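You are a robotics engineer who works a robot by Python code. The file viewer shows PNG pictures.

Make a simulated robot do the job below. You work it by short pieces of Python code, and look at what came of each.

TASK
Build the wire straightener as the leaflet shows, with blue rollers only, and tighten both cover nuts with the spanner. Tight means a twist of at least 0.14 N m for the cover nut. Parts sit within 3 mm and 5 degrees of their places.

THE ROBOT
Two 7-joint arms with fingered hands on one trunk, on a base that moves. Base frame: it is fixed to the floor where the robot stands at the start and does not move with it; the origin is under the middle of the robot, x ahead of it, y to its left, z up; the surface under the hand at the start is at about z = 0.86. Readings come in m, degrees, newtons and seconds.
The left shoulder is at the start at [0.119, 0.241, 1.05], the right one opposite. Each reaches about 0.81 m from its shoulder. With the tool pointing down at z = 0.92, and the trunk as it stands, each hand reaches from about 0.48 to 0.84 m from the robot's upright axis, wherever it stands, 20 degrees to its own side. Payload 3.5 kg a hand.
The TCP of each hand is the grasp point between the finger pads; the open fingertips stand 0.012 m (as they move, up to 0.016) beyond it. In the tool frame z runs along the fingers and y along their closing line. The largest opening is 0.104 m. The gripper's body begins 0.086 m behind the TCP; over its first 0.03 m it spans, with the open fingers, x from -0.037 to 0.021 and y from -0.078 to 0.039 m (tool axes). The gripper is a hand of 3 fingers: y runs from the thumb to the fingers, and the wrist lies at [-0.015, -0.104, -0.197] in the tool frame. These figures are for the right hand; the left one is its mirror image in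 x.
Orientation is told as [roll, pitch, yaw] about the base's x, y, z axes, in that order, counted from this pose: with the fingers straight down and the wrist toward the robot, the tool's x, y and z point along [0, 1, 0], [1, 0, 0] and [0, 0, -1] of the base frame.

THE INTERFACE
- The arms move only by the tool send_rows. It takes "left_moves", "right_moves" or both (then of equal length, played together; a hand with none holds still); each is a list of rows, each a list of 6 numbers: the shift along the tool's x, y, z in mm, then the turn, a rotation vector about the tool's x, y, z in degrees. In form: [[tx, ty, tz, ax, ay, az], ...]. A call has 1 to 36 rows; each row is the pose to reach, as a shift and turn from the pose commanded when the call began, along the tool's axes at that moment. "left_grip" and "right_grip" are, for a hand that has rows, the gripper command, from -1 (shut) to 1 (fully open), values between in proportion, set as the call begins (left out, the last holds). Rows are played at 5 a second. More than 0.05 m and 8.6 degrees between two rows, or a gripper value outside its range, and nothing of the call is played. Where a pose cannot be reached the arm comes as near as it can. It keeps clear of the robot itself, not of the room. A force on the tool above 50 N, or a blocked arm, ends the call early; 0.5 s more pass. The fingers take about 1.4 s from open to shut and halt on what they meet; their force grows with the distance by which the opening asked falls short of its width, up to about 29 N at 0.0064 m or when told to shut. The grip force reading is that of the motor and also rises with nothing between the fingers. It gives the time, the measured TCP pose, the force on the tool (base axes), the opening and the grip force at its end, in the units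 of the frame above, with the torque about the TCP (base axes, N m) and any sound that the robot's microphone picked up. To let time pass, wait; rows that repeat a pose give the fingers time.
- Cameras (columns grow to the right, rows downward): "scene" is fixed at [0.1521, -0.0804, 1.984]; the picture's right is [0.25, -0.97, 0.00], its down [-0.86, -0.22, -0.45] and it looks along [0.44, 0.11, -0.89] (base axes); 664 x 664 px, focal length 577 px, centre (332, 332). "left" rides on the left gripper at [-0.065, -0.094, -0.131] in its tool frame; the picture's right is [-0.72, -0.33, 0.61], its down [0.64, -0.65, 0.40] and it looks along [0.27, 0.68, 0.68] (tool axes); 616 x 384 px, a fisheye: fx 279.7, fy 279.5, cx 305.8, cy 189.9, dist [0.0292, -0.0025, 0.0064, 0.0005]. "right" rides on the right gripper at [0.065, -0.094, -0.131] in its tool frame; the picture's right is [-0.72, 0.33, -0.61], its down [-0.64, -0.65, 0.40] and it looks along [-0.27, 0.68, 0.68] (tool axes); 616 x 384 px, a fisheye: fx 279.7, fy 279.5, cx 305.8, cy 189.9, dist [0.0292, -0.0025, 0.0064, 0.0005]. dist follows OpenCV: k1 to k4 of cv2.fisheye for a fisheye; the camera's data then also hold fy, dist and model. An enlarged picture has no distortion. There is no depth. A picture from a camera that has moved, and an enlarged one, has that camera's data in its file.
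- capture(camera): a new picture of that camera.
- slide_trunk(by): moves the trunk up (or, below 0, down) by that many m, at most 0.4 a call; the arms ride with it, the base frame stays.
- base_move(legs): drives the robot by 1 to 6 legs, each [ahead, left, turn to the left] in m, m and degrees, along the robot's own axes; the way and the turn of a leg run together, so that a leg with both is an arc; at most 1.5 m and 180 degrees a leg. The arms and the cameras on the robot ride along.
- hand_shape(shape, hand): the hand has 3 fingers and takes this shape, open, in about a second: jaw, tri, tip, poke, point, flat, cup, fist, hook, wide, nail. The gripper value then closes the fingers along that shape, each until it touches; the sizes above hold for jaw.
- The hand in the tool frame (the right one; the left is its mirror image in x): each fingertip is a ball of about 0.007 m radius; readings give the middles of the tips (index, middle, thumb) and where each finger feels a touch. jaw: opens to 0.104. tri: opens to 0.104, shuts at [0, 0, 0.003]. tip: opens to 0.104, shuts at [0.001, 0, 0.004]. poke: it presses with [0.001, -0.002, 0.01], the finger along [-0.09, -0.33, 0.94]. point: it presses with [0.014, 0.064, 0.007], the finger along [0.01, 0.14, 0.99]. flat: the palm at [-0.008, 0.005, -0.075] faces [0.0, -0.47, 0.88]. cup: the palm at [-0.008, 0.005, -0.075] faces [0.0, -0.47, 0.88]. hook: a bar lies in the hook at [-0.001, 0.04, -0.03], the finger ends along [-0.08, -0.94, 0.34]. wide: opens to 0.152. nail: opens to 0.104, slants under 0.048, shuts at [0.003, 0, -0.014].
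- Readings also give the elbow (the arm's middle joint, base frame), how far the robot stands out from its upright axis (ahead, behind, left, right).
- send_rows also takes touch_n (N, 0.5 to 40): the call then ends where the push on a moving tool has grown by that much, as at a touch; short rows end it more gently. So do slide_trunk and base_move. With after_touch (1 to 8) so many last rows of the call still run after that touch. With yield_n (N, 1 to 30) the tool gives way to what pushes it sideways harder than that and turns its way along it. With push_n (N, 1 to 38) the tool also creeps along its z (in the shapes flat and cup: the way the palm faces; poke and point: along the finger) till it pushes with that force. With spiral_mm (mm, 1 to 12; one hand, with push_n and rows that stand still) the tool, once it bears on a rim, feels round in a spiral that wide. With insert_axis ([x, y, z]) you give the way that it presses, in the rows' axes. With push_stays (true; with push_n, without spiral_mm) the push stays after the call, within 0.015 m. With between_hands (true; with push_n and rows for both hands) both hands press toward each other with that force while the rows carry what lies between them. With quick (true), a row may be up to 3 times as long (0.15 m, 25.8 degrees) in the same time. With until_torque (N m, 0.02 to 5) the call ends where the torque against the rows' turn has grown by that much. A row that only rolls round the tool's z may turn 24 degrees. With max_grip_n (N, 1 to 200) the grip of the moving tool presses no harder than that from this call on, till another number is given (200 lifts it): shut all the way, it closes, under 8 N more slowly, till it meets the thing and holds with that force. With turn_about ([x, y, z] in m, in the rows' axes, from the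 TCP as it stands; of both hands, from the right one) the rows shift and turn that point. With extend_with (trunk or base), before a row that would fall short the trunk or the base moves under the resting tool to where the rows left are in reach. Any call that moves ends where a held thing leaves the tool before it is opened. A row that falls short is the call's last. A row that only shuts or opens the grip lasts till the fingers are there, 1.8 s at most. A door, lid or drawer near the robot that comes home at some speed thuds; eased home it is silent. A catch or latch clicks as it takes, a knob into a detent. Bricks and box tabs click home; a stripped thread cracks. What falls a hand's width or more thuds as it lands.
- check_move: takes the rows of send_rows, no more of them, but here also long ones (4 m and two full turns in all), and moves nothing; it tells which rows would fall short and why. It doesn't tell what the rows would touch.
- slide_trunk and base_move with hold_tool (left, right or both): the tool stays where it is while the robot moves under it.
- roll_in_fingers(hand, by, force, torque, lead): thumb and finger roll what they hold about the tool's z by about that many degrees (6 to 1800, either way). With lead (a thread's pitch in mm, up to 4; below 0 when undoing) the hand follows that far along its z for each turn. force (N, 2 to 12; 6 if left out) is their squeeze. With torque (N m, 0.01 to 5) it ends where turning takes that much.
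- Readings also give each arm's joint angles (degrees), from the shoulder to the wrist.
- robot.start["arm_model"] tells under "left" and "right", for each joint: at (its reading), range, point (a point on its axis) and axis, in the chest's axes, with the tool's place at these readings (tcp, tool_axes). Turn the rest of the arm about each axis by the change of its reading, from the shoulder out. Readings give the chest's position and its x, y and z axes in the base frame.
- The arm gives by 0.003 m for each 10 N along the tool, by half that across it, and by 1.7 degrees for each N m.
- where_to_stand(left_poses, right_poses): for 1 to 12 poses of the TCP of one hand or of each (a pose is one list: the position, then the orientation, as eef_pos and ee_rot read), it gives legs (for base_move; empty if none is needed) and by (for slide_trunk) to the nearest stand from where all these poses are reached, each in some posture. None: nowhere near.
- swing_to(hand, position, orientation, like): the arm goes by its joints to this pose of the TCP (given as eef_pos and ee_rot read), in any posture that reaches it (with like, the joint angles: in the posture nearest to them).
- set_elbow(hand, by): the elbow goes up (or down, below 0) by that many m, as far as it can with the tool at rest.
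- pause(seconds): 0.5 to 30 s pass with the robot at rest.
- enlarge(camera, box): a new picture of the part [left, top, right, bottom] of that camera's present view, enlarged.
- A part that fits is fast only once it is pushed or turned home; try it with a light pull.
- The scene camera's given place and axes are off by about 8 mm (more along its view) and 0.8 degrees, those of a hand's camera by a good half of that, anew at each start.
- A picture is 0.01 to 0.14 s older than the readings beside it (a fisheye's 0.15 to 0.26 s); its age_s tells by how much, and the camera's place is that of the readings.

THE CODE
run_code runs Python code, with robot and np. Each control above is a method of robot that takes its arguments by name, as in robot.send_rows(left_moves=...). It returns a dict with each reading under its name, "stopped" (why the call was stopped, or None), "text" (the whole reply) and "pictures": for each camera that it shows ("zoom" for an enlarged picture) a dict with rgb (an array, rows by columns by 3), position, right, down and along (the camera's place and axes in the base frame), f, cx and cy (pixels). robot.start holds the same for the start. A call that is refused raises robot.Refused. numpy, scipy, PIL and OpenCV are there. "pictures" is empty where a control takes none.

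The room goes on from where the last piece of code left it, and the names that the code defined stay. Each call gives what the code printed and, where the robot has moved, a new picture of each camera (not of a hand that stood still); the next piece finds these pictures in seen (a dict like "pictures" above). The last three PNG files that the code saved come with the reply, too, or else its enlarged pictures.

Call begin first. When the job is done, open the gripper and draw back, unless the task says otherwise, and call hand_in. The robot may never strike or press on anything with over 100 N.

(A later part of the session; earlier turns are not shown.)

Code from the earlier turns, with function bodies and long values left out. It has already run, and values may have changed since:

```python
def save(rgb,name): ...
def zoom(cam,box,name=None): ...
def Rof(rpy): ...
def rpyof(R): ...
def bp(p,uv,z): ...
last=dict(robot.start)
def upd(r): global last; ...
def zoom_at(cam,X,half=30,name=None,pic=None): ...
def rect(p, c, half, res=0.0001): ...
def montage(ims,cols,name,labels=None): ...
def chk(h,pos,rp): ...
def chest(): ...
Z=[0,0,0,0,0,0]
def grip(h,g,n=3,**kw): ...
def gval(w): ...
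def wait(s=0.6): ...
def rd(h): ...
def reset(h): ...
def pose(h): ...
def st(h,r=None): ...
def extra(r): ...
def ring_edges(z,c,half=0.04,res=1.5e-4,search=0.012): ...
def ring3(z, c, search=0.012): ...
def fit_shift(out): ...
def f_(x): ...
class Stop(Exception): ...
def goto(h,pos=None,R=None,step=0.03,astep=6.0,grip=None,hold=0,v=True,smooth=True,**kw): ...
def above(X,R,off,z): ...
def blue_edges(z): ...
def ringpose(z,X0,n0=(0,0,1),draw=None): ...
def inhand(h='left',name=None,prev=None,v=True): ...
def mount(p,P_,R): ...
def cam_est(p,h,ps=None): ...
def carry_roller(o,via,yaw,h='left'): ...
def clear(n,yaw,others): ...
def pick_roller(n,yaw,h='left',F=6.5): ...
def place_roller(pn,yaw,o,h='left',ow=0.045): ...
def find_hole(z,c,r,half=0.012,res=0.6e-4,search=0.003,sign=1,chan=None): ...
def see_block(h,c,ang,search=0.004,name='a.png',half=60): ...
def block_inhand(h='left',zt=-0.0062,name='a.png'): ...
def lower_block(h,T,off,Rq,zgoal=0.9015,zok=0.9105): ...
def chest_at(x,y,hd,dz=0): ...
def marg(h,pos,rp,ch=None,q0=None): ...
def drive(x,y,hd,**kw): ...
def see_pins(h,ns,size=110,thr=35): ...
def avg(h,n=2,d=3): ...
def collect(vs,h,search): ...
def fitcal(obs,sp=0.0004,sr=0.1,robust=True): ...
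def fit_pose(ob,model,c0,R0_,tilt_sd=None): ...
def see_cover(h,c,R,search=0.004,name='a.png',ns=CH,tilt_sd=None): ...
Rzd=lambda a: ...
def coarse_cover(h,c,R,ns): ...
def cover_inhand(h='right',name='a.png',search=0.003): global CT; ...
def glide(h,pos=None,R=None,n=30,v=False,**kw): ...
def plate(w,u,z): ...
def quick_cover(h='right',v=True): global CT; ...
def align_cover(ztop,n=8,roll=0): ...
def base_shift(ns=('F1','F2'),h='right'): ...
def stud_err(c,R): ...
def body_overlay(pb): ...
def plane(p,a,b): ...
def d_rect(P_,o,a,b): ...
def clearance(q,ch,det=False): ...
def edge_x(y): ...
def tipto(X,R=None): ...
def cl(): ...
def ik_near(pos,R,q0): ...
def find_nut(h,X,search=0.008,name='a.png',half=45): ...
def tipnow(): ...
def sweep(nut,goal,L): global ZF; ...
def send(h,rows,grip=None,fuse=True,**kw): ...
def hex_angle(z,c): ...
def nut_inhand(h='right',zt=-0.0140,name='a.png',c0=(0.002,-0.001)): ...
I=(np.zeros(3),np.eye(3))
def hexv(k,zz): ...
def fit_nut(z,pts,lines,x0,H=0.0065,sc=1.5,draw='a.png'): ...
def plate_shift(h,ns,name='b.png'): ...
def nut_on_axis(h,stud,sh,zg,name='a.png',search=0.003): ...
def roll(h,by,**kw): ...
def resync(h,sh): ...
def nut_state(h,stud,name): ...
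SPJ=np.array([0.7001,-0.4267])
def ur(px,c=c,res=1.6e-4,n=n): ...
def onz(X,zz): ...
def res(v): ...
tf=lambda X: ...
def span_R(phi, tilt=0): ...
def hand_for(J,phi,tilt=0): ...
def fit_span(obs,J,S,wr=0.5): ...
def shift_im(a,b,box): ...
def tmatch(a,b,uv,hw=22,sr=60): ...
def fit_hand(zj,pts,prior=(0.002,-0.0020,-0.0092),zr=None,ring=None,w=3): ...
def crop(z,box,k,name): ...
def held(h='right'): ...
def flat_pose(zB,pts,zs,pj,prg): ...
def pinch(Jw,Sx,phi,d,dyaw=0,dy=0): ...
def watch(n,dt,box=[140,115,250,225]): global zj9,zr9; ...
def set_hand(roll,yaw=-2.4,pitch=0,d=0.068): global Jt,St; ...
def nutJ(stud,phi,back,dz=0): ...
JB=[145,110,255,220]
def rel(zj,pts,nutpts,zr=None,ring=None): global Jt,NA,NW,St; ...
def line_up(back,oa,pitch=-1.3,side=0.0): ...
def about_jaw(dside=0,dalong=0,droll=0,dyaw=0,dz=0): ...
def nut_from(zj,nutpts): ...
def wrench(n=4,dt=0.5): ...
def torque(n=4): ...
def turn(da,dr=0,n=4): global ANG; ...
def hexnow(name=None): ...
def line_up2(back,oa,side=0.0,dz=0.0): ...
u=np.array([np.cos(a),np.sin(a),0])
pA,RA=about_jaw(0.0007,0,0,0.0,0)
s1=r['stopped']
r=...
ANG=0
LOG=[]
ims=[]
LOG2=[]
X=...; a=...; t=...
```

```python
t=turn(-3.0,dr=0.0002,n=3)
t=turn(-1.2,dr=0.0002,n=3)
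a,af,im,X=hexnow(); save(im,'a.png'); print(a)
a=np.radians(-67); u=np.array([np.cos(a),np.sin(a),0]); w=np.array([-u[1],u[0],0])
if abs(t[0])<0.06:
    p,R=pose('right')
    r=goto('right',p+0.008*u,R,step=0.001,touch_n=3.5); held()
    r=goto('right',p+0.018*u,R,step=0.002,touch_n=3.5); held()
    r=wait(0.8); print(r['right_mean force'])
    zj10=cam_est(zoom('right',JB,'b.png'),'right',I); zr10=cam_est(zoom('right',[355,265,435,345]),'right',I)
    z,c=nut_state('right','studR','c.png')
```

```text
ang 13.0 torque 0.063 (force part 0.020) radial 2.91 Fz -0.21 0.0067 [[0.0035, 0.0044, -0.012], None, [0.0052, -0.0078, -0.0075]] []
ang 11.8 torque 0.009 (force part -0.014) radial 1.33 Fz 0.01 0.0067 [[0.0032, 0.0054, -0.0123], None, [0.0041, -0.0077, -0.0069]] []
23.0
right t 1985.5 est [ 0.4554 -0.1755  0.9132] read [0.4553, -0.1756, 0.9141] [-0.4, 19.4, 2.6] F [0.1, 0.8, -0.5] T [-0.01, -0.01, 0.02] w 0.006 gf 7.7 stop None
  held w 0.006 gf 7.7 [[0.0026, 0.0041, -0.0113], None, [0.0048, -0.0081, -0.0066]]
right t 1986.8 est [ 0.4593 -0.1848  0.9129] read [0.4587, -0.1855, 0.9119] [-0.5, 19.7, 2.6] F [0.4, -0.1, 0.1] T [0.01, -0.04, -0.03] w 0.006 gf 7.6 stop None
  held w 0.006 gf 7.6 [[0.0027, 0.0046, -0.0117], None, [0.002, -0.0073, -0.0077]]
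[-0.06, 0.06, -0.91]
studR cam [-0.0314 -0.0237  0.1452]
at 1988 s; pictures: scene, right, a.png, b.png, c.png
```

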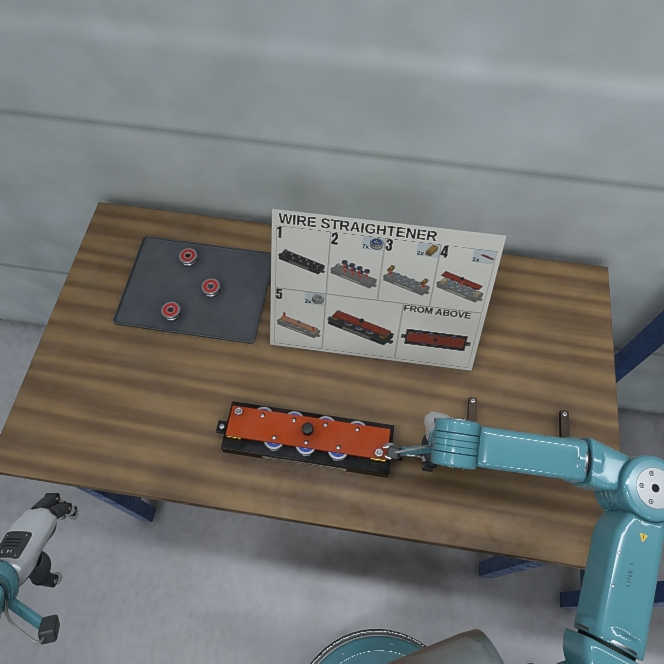

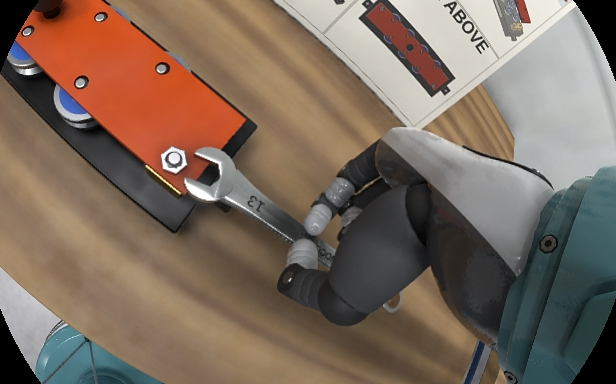

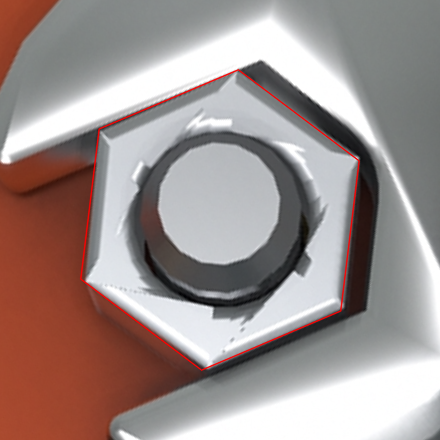

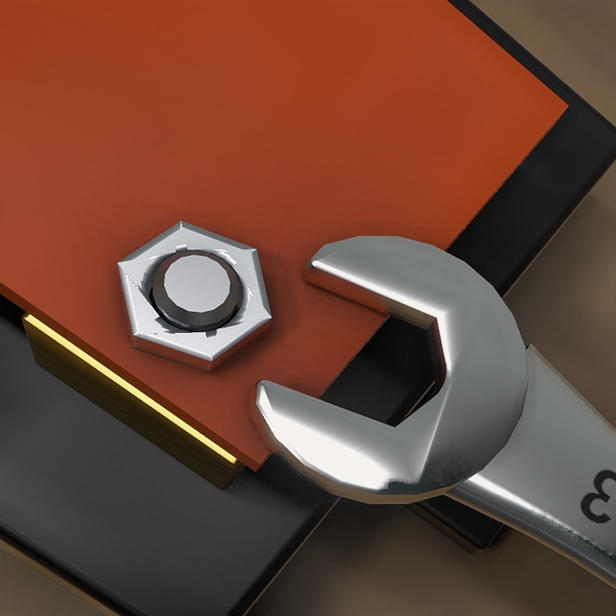

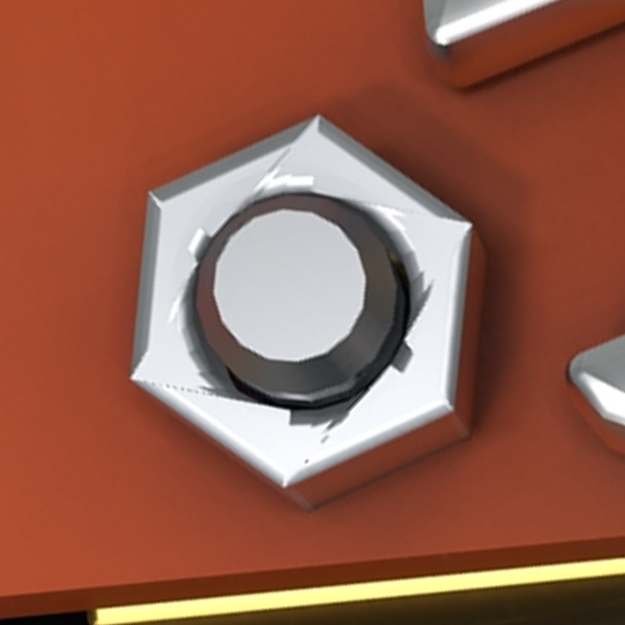

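```python
Jt,St=fit_hand(zj10,{0:(313,263),1:(439,317),2:(396,428),3:(263,381),7:(433,330)})
p,R=pose('right'); _,Rt=hand_for([0,0,0],13.6); _,Rm_=hand_for([0,0,0],-50)
W=[(p+[0.003,-0.01,0.012],R),(np.array([0.52,-0.27,0.915]),Rm_),(np.array([0.60,-0.34,0.895]),Rt)]
for pp,RR in W: print(marg('right',pp,rpyof(RR),chest(),q0=last['right_joint angles']),chk('right',pp.round(3),rpyof(RR).round(1)))
for sd in ((0.0,-0.33,42),(0.058,-0.398,58),(0.04,-0.42,50)):
    print(sd,[marg('right',pp,rpyof(Rt),chest_at(*sd),q0=last['right_joint angles'])[0] for pp in ((0.60,-0.34,0.895),(0.64,-0.36,0.895),(0.768,-0.41,0.87))])
glide('right',*W[0],n=6); held()
glide('right',*W[1],n=16); held()
glide('right',*W[2],n=22,v=True); held(); cl()
```

```text
resid [ 4.5  0.9 -0.9 -0.3  0.5 -1.9 -0.9  2.7 -3.3 -1.8 -1.3 -0.2] J [ 0.0704 -0.0072 -0.0071] rot [-19.2  -1.1  -4.3]
[ 0.462 -0.195  0.925] [-0.4 19.7  2.7] every row is in reach
(24, array([128.,  39., -98., 110.,  91., -91.,  92.])) True
[ 0.52  -0.27   0.915] [ 0.4 19.2 35.8] every row is in reach
(30, array([117.,  55., -88., 106.,  88., -85.,  41.])) True
[ 0.6   -0.34   0.895] [ 0.4 19.2 99.4] every row is in reach
(27, array([111.,  53., -85.,  77., 105., -88., -50.])) True
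(0.0, -0.33, 42) [27, 25, 22]
(0.058, -0.398, 58) [16, 25, 35]
(0.04, -0.42, 50) [26, 28, 26]
  held w 0.006 gf 7.7 [[0.0028, 0.0051, -0.0116], None, [0.0024, -0.0064, -0.0082]]
  held w 0.006 gf 8.1 [[0.0022, 0.0035, -0.011], None, [0.0029, -0.0084, -0.0071]]
right t 1997.3 est [ 0.6002 -0.3399  0.895 ] read [0.6009, -0.3397, 0.8951] [0.5, 19.4, 99.7] F [0.6, -0.6, -0.7] T [-0.01, -0.01, -0.01] w 0.0063 gf 8.3 stop None
  held w 0.0063 gf 8.3 [[0.0032, 0.0041, -0.0121], None, [0.0029, -0.0081, -0.0064]]
  q [106.2, 52.7, -77.2, 77.0, 101.1, -91.5, -49.2] elbow [0.4197, -0.5539, 1.0541] {'leaf': (np.float64(0.091), 6), 'wall': (np.float64(0.344), 14), 'tab': (np.float64(0.043), 0)} chest [0.0238, -0.2254, 1.0555]
at 1997 s; pictures: scene, right
```

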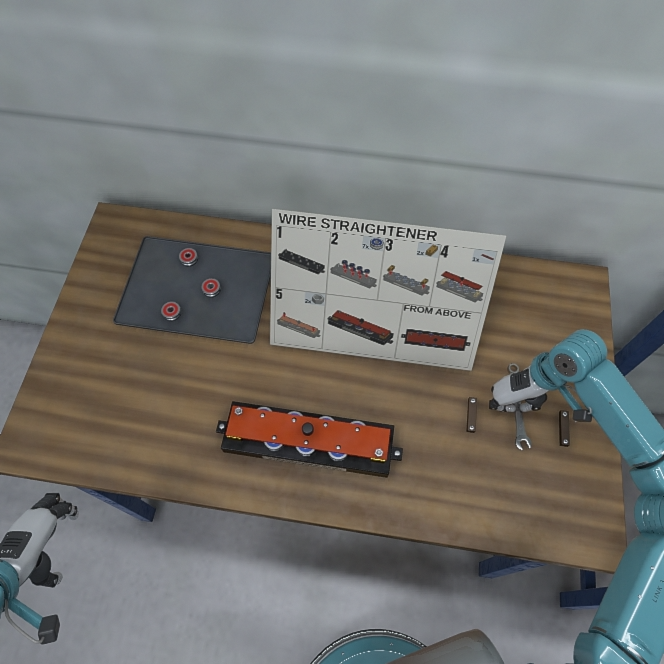

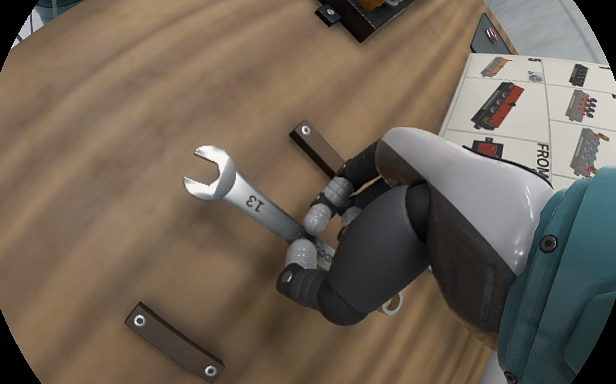

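```python
glide('right',[0.635,-0.365,0.888],Rt,n=8); held()
x0,y0,h0=last['robot x, y, heading']
drive(x0,y0,42,hold_tool='right'); held()
drive(0.045,-0.395,55,hold_tool='right'); held(); cl()
r=wait(0.6); reset('right')
Rk=Rof([0,6,99.5]); pk=np.r_[np.array(SPJ[:2])-(Rk@Jt)[:2],0.875]; print(pk,chk('right',pk,rpyof(Rk)))
glide('right',[0.70,-0.395,0.885],Rof([0,14,99.5]),n=10); held()
glide('right',pk,Rk,n=12,v=True); held(); cl()
r=wait(0.6)
zj10=cam_est(zoom('right',JB,'a.png'),'right',I)
```

```text
held w 0.0062 gf 7.8 [[0.0034, 0.0049, -0.0121], None, [0.0025, -0.0077, -0.007]]
base [-0.0656, -0.2665, 42.3] None [-0.0351, 0.3578, 1.0796] [0.6347, -0.3633, 0.8882]
  held w 0.0062 gf 8.3 [[0.0025, 0.0051, -0.0121], None, [0.0035, -0.0082, -0.0066]]
base [0.0472, -0.3939, 54.5] None [-0.0592, 0.2209, 1.0793] [0.6357, -0.3625, 0.8888]
  held w 0.0057 gf 8.6 [[0.0023, 0.0052, -0.0124], None, [0.0018, -0.0073, -0.0075]]
  q [99.3, 102.6, -72.4, 116.4, 105.4, -83.5, -30.1] elbow [0.5338, -0.643, 1.0615] {'leaf': (np.float64(0.082), 6), 'wall': (np.float64(0.311), 14), 'tab': (np.float64(0.038), 0)} chest [0.1025, -0.3123, 1.0556]
[ 0.7684 -0.4087  0.875 ] [-0.   6.  99.5] every row is in reach
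[ 0.7684 -0.4087  0.875 ] True
  held w 0.0057 gf 8.2 [[0.0034, 0.005, -0.0125], None, [0.002, -0.0079, -0.0065]]
right t 2014.3 est [ 0.7688 -0.4088  0.8747] read [0.7694, -0.4088, 0.8741] [0.0, 5.9, 99.6] F [0.8, -0.2, -1.3] T [0.02, 0.02, 0.01] w 0.0057 gf 8.4 stop None
  held w 0.0057 gf 8.4 [[0.0032, 0.0048, -0.0121], None, [0.0023, -0.0076, -0.0073]]
  q [97.3, 97.5, -76.4, 76.3, 118.4, -82.2, -66.7] elbow [0.5511, -0.6202, 1.0592] {'leaf': (np.float64(0.123), 8), 'wall': (np.float64(0.182), 14), 'tab': (np.float64(0.027), 0)} chest [0.1025, -0.312, 1.0555]
at 2015 s; pictures: scene, right, left, a.png
```

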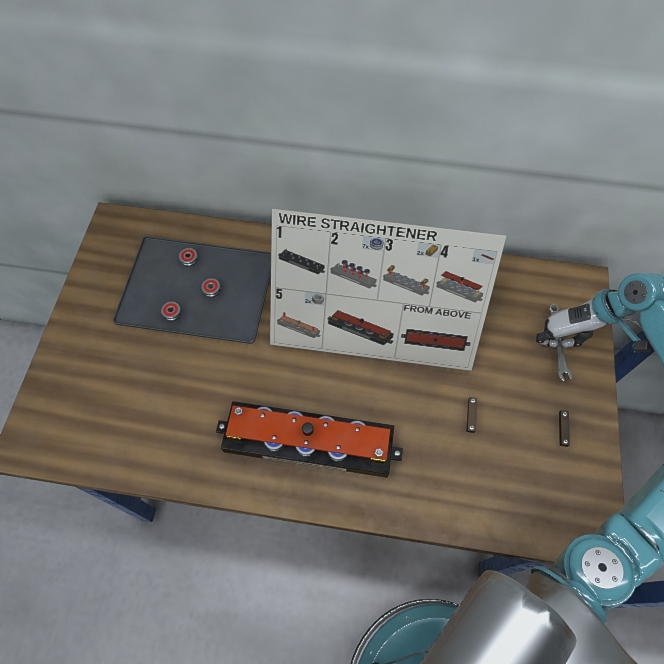

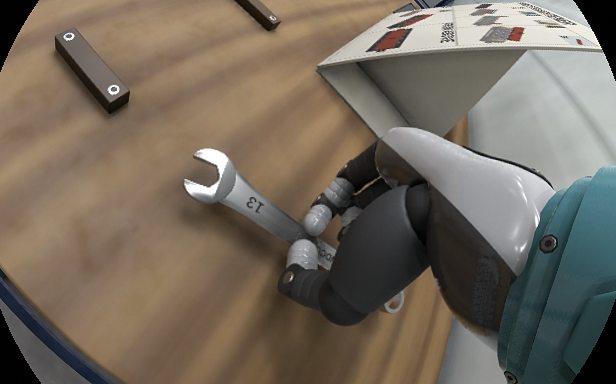

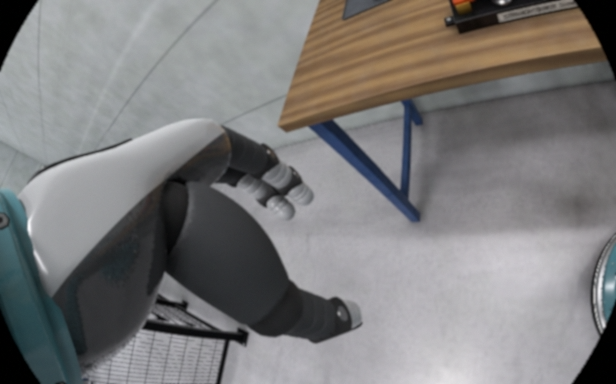

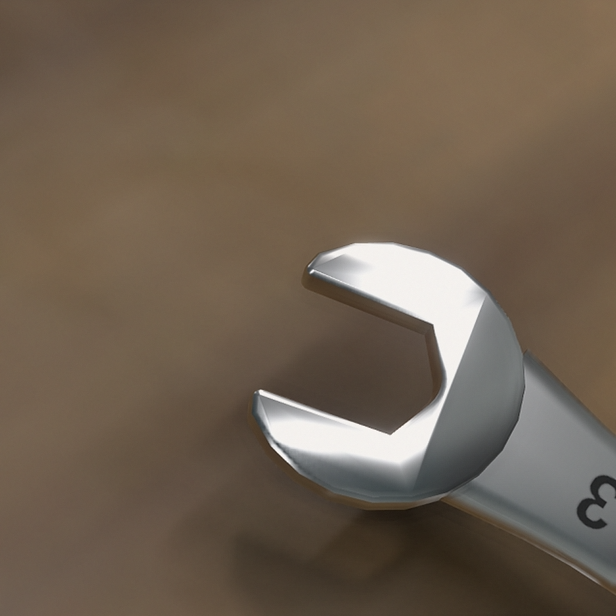

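```python
Rk=Rof([0,3,99.5])
glide('right',np.r_[pk[:2],0.8595],Rk,n=10); held()
r=send('right',[Z]*6,push_n=1.5); st('right')
r=send('right',[Z]*5,gval(0.014)); st('right'); reset('right')
p,R=pose('right')
goto('right',p+[0,0,0.003],R,grip=gval(0.022),hold=3)
goto('right',p+[0,0,0.02],R,step=0.004); print(last.get('right_touch'))
glide('right',[0.72,-0.43,0.98],Rof([0,3,95]),n=12,v=True)
r=wait(0.6)
zs=zoom_at('scene',[0.77,-0.41,0.87],60,'a.png')
```

```text
held w 0.0057 gf 8.4 [[0.0029, 0.0057, -0.0122], None, [0.0019, -0.0079, -0.0067]]
right t 2018.3 est [ 0.768  -0.4096  0.8573] read [0.768, -0.4096, 0.8573] [-0.1, 3.2, 99.2] F [0.6, -0.3, 0.9] T [-0.03, 0.02, -0.01] w 0.0058 gf 7.8 stop None
right t 2020.1 est [ 0.768  -0.4096  0.8573] read [0.7683, -0.4089, 0.8576] [-0.1, 3.1, 99.3] F [0.2, -0.1, -0.4] T [0.02, -0.02, 0.01] w 0.0148 gf 0.1 stop None
right t 2021.0 est [ 0.7679 -0.4092  0.8601] read [0.7676, -0.4095, 0.8597] [-0.1, 3.1, 99.3] F [-0.2, 0.4, -0.2] T [0.0, 0.01, 0.01] w 0.0208 gf 0.1 stop None
right t 2022.8 est [ 0.768  -0.4084  0.8773] read [0.7673, -0.4074, 0.8767] [-0.1, 3.1, 99.3] F [0.1, 0.0, 1.6] T [0.03, 0.0, 0.0] w 0.0208 gf 0.1 stop None
[[0.0029, 0.005, -0.0118], None, [0.0003, -0.0071, -0.0071]]
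right t 2025.7 est [ 0.7197 -0.4303  0.9802] read [0.7186, -0.4312, 0.981] [-0.2, 2.9, 95.1] F [-0.3, -0.2, -0.3] T [0.01, 0.03, 0.01] w 0.0208 gf 0.1 stop None
at 2026 s; pictures: scene, right, a.png
```

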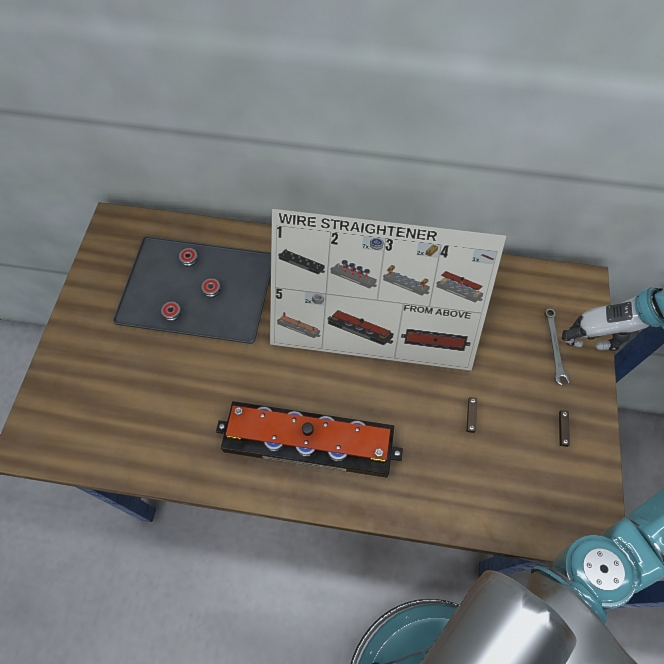

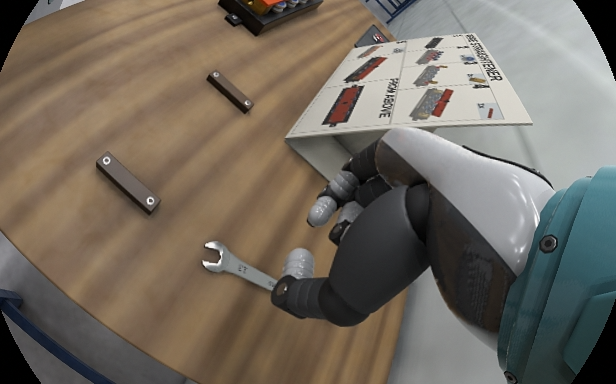

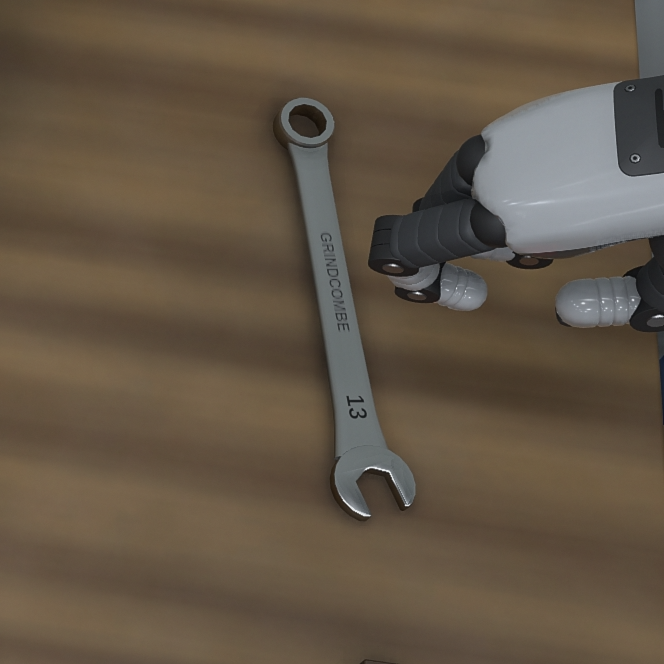

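```python
glide('right',[0.62,-0.42,1.05],Rof([0,0,70]),n=14,v=True); cl()
r=upd(robot.hand_shape(shape='jaw',hand='right')); grip('right',1,n=4,max_grip_n=200)
drive(-0.20,-0.40,54.5); cl()
r=wait(1.0)
ps=robot.capture(camera='scene')['pictures']['scene']
s0=robot.start['pictures']['scene']['rgb']
save(np.hstack([s0[180:560],ps['rgb'][180:560]]),'a.png')
zoom('scene',[210,345,410,545],'b.png')
zoom('scene',[262,170,512,420],'c.png');
```

```text
right t 2029.3 est [ 0.6201 -0.4204  1.0499] read [0.6205, -0.4215, 1.0494] [0.1, 0.0, 70.1] F [-0.3, -0.1, 0.3] T [0.02, 0.01, -0.02] w 0.0208 gf 0.2 stop None
  q [105.3, 117.9, -47.9, 114.9, 117.6, -90.4, -8.9] elbow [0.463, -0.6946, 1.0733] {'leaf': (np.float64(0.205), 6), 'wall': (np.float64(0.369), 8), 'tab': (np.float64(0.127), 22)} chest [0.1011, -0.3136, 1.0568]
 grip 1 w 0.1033 gf 0.0 [[0.0061, 0.0589, 0.0035], [-0.0113, 0.0587, 0.0038], [0.0, -0.0593, 0.0014]] {} None
base [-0.2067, -0.4025, 54.6] None [-0.3069, 0.2153, 1.0789] [0.3746, -0.4253, 1.0516]
  q [105.3, 117.9, -47.9, 114.9, 117.6, -90.4, -9.0] elbow [0.2169, -0.7038, 1.0731] {'leaf': (np.float64(0.377), 6), 'wall': (np.float64(0.615), 8), 'tab': (np.float64(0.128), 22)} chest [-0.1457, -0.3205, 1.0579]
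at 2034 s; pictures: scene, right, left, a.png, b.png, c.png
```

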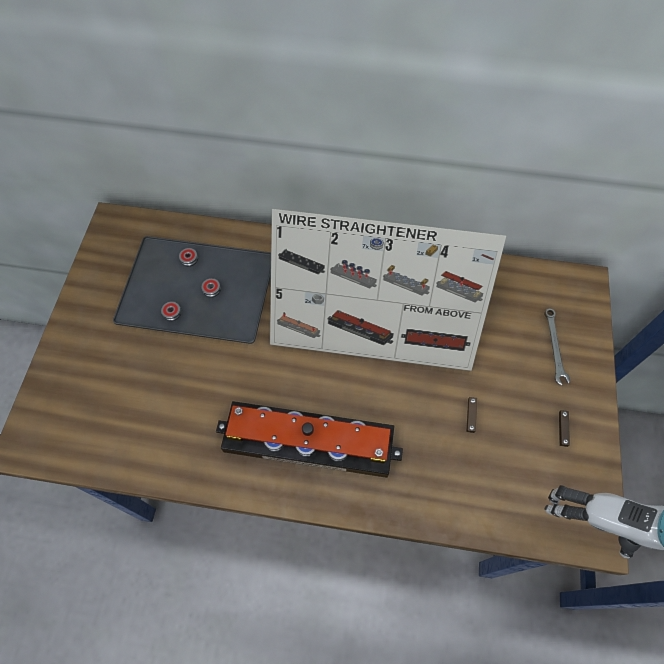

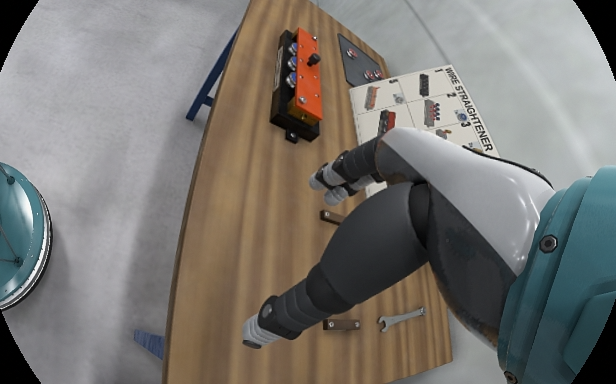

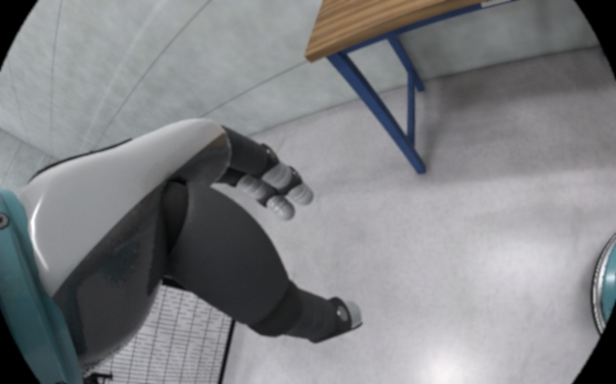

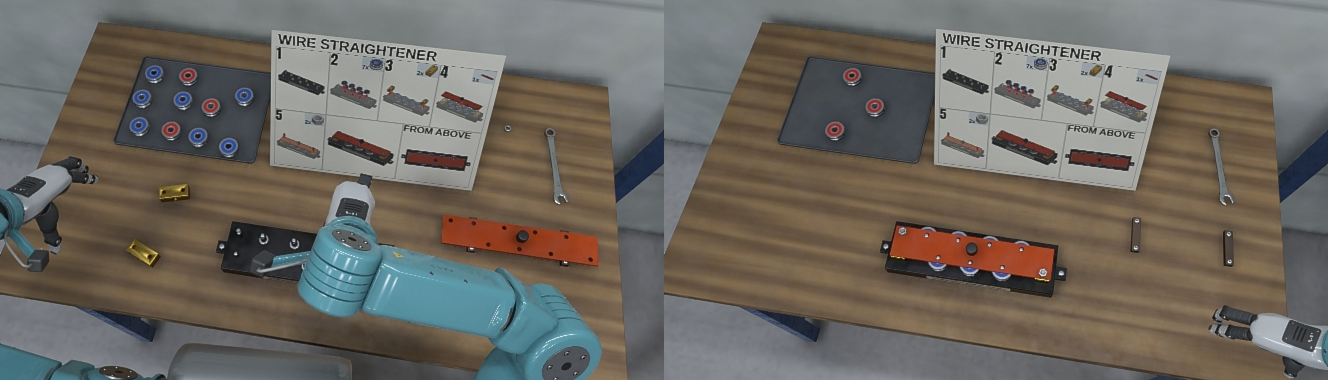

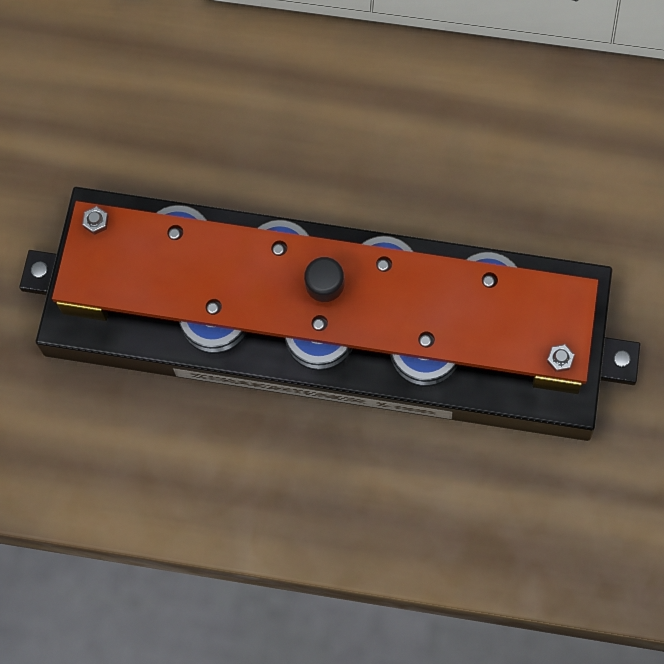

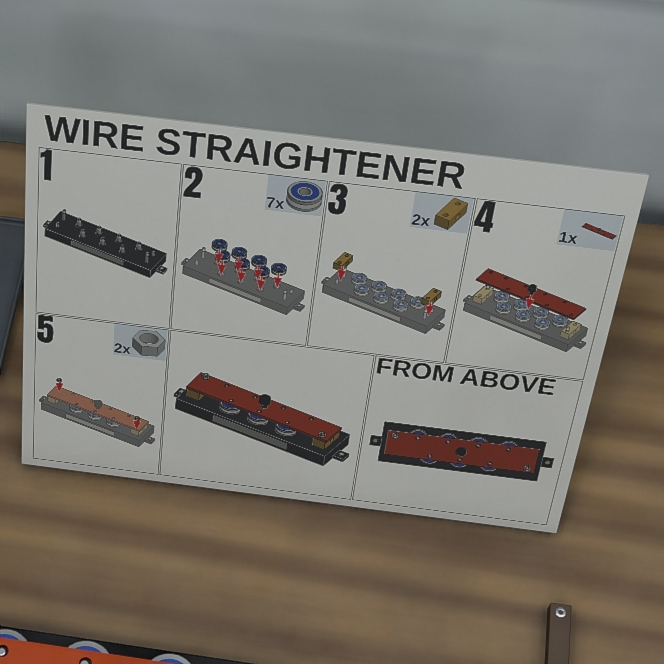

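```python
r=wait(5)
ps=robot.capture(camera='scene')['pictures']['scene']; ims=[]
for px in ((238.5,410.8),(379,452.5)):
    z=zoom('scene',[px[0]-15,px[1]-15,px[0]+15,px[1]+15]); c=bp(ps,px,0.9253)
    im=rect(z,c,0.013,5e-5); ims.append(im)
save(np.hstack(ims),'a.png')
```

```text
at 2039 s; pictures: scene, a.png
```

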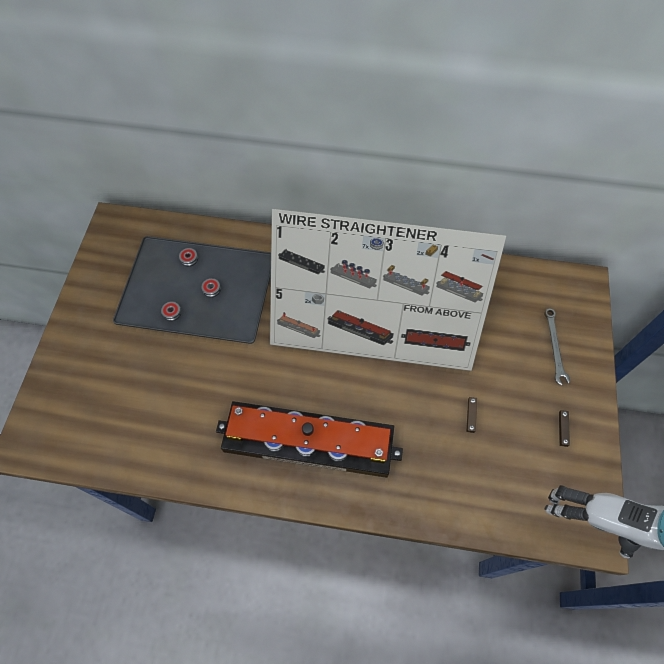

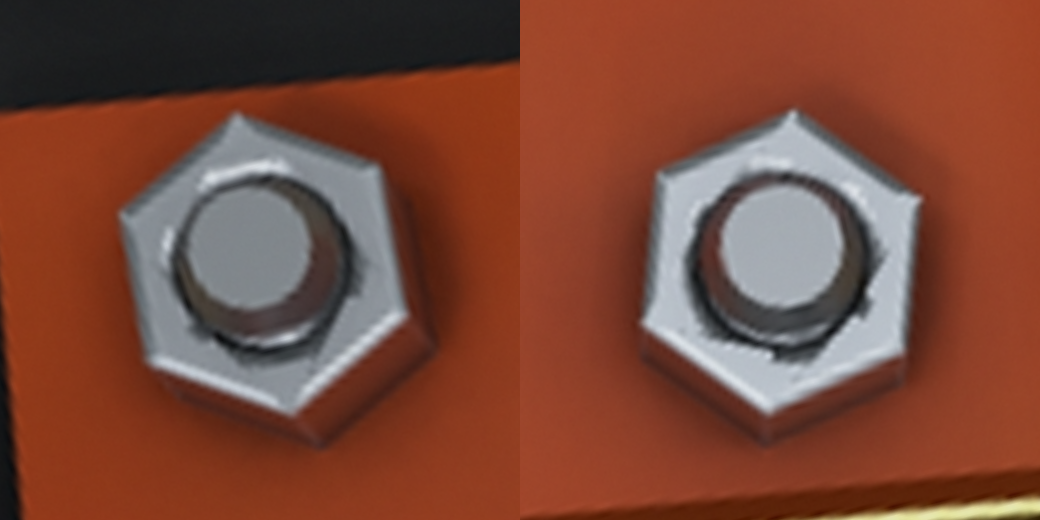

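Request:
hand_in()

```text
Handed in.
```

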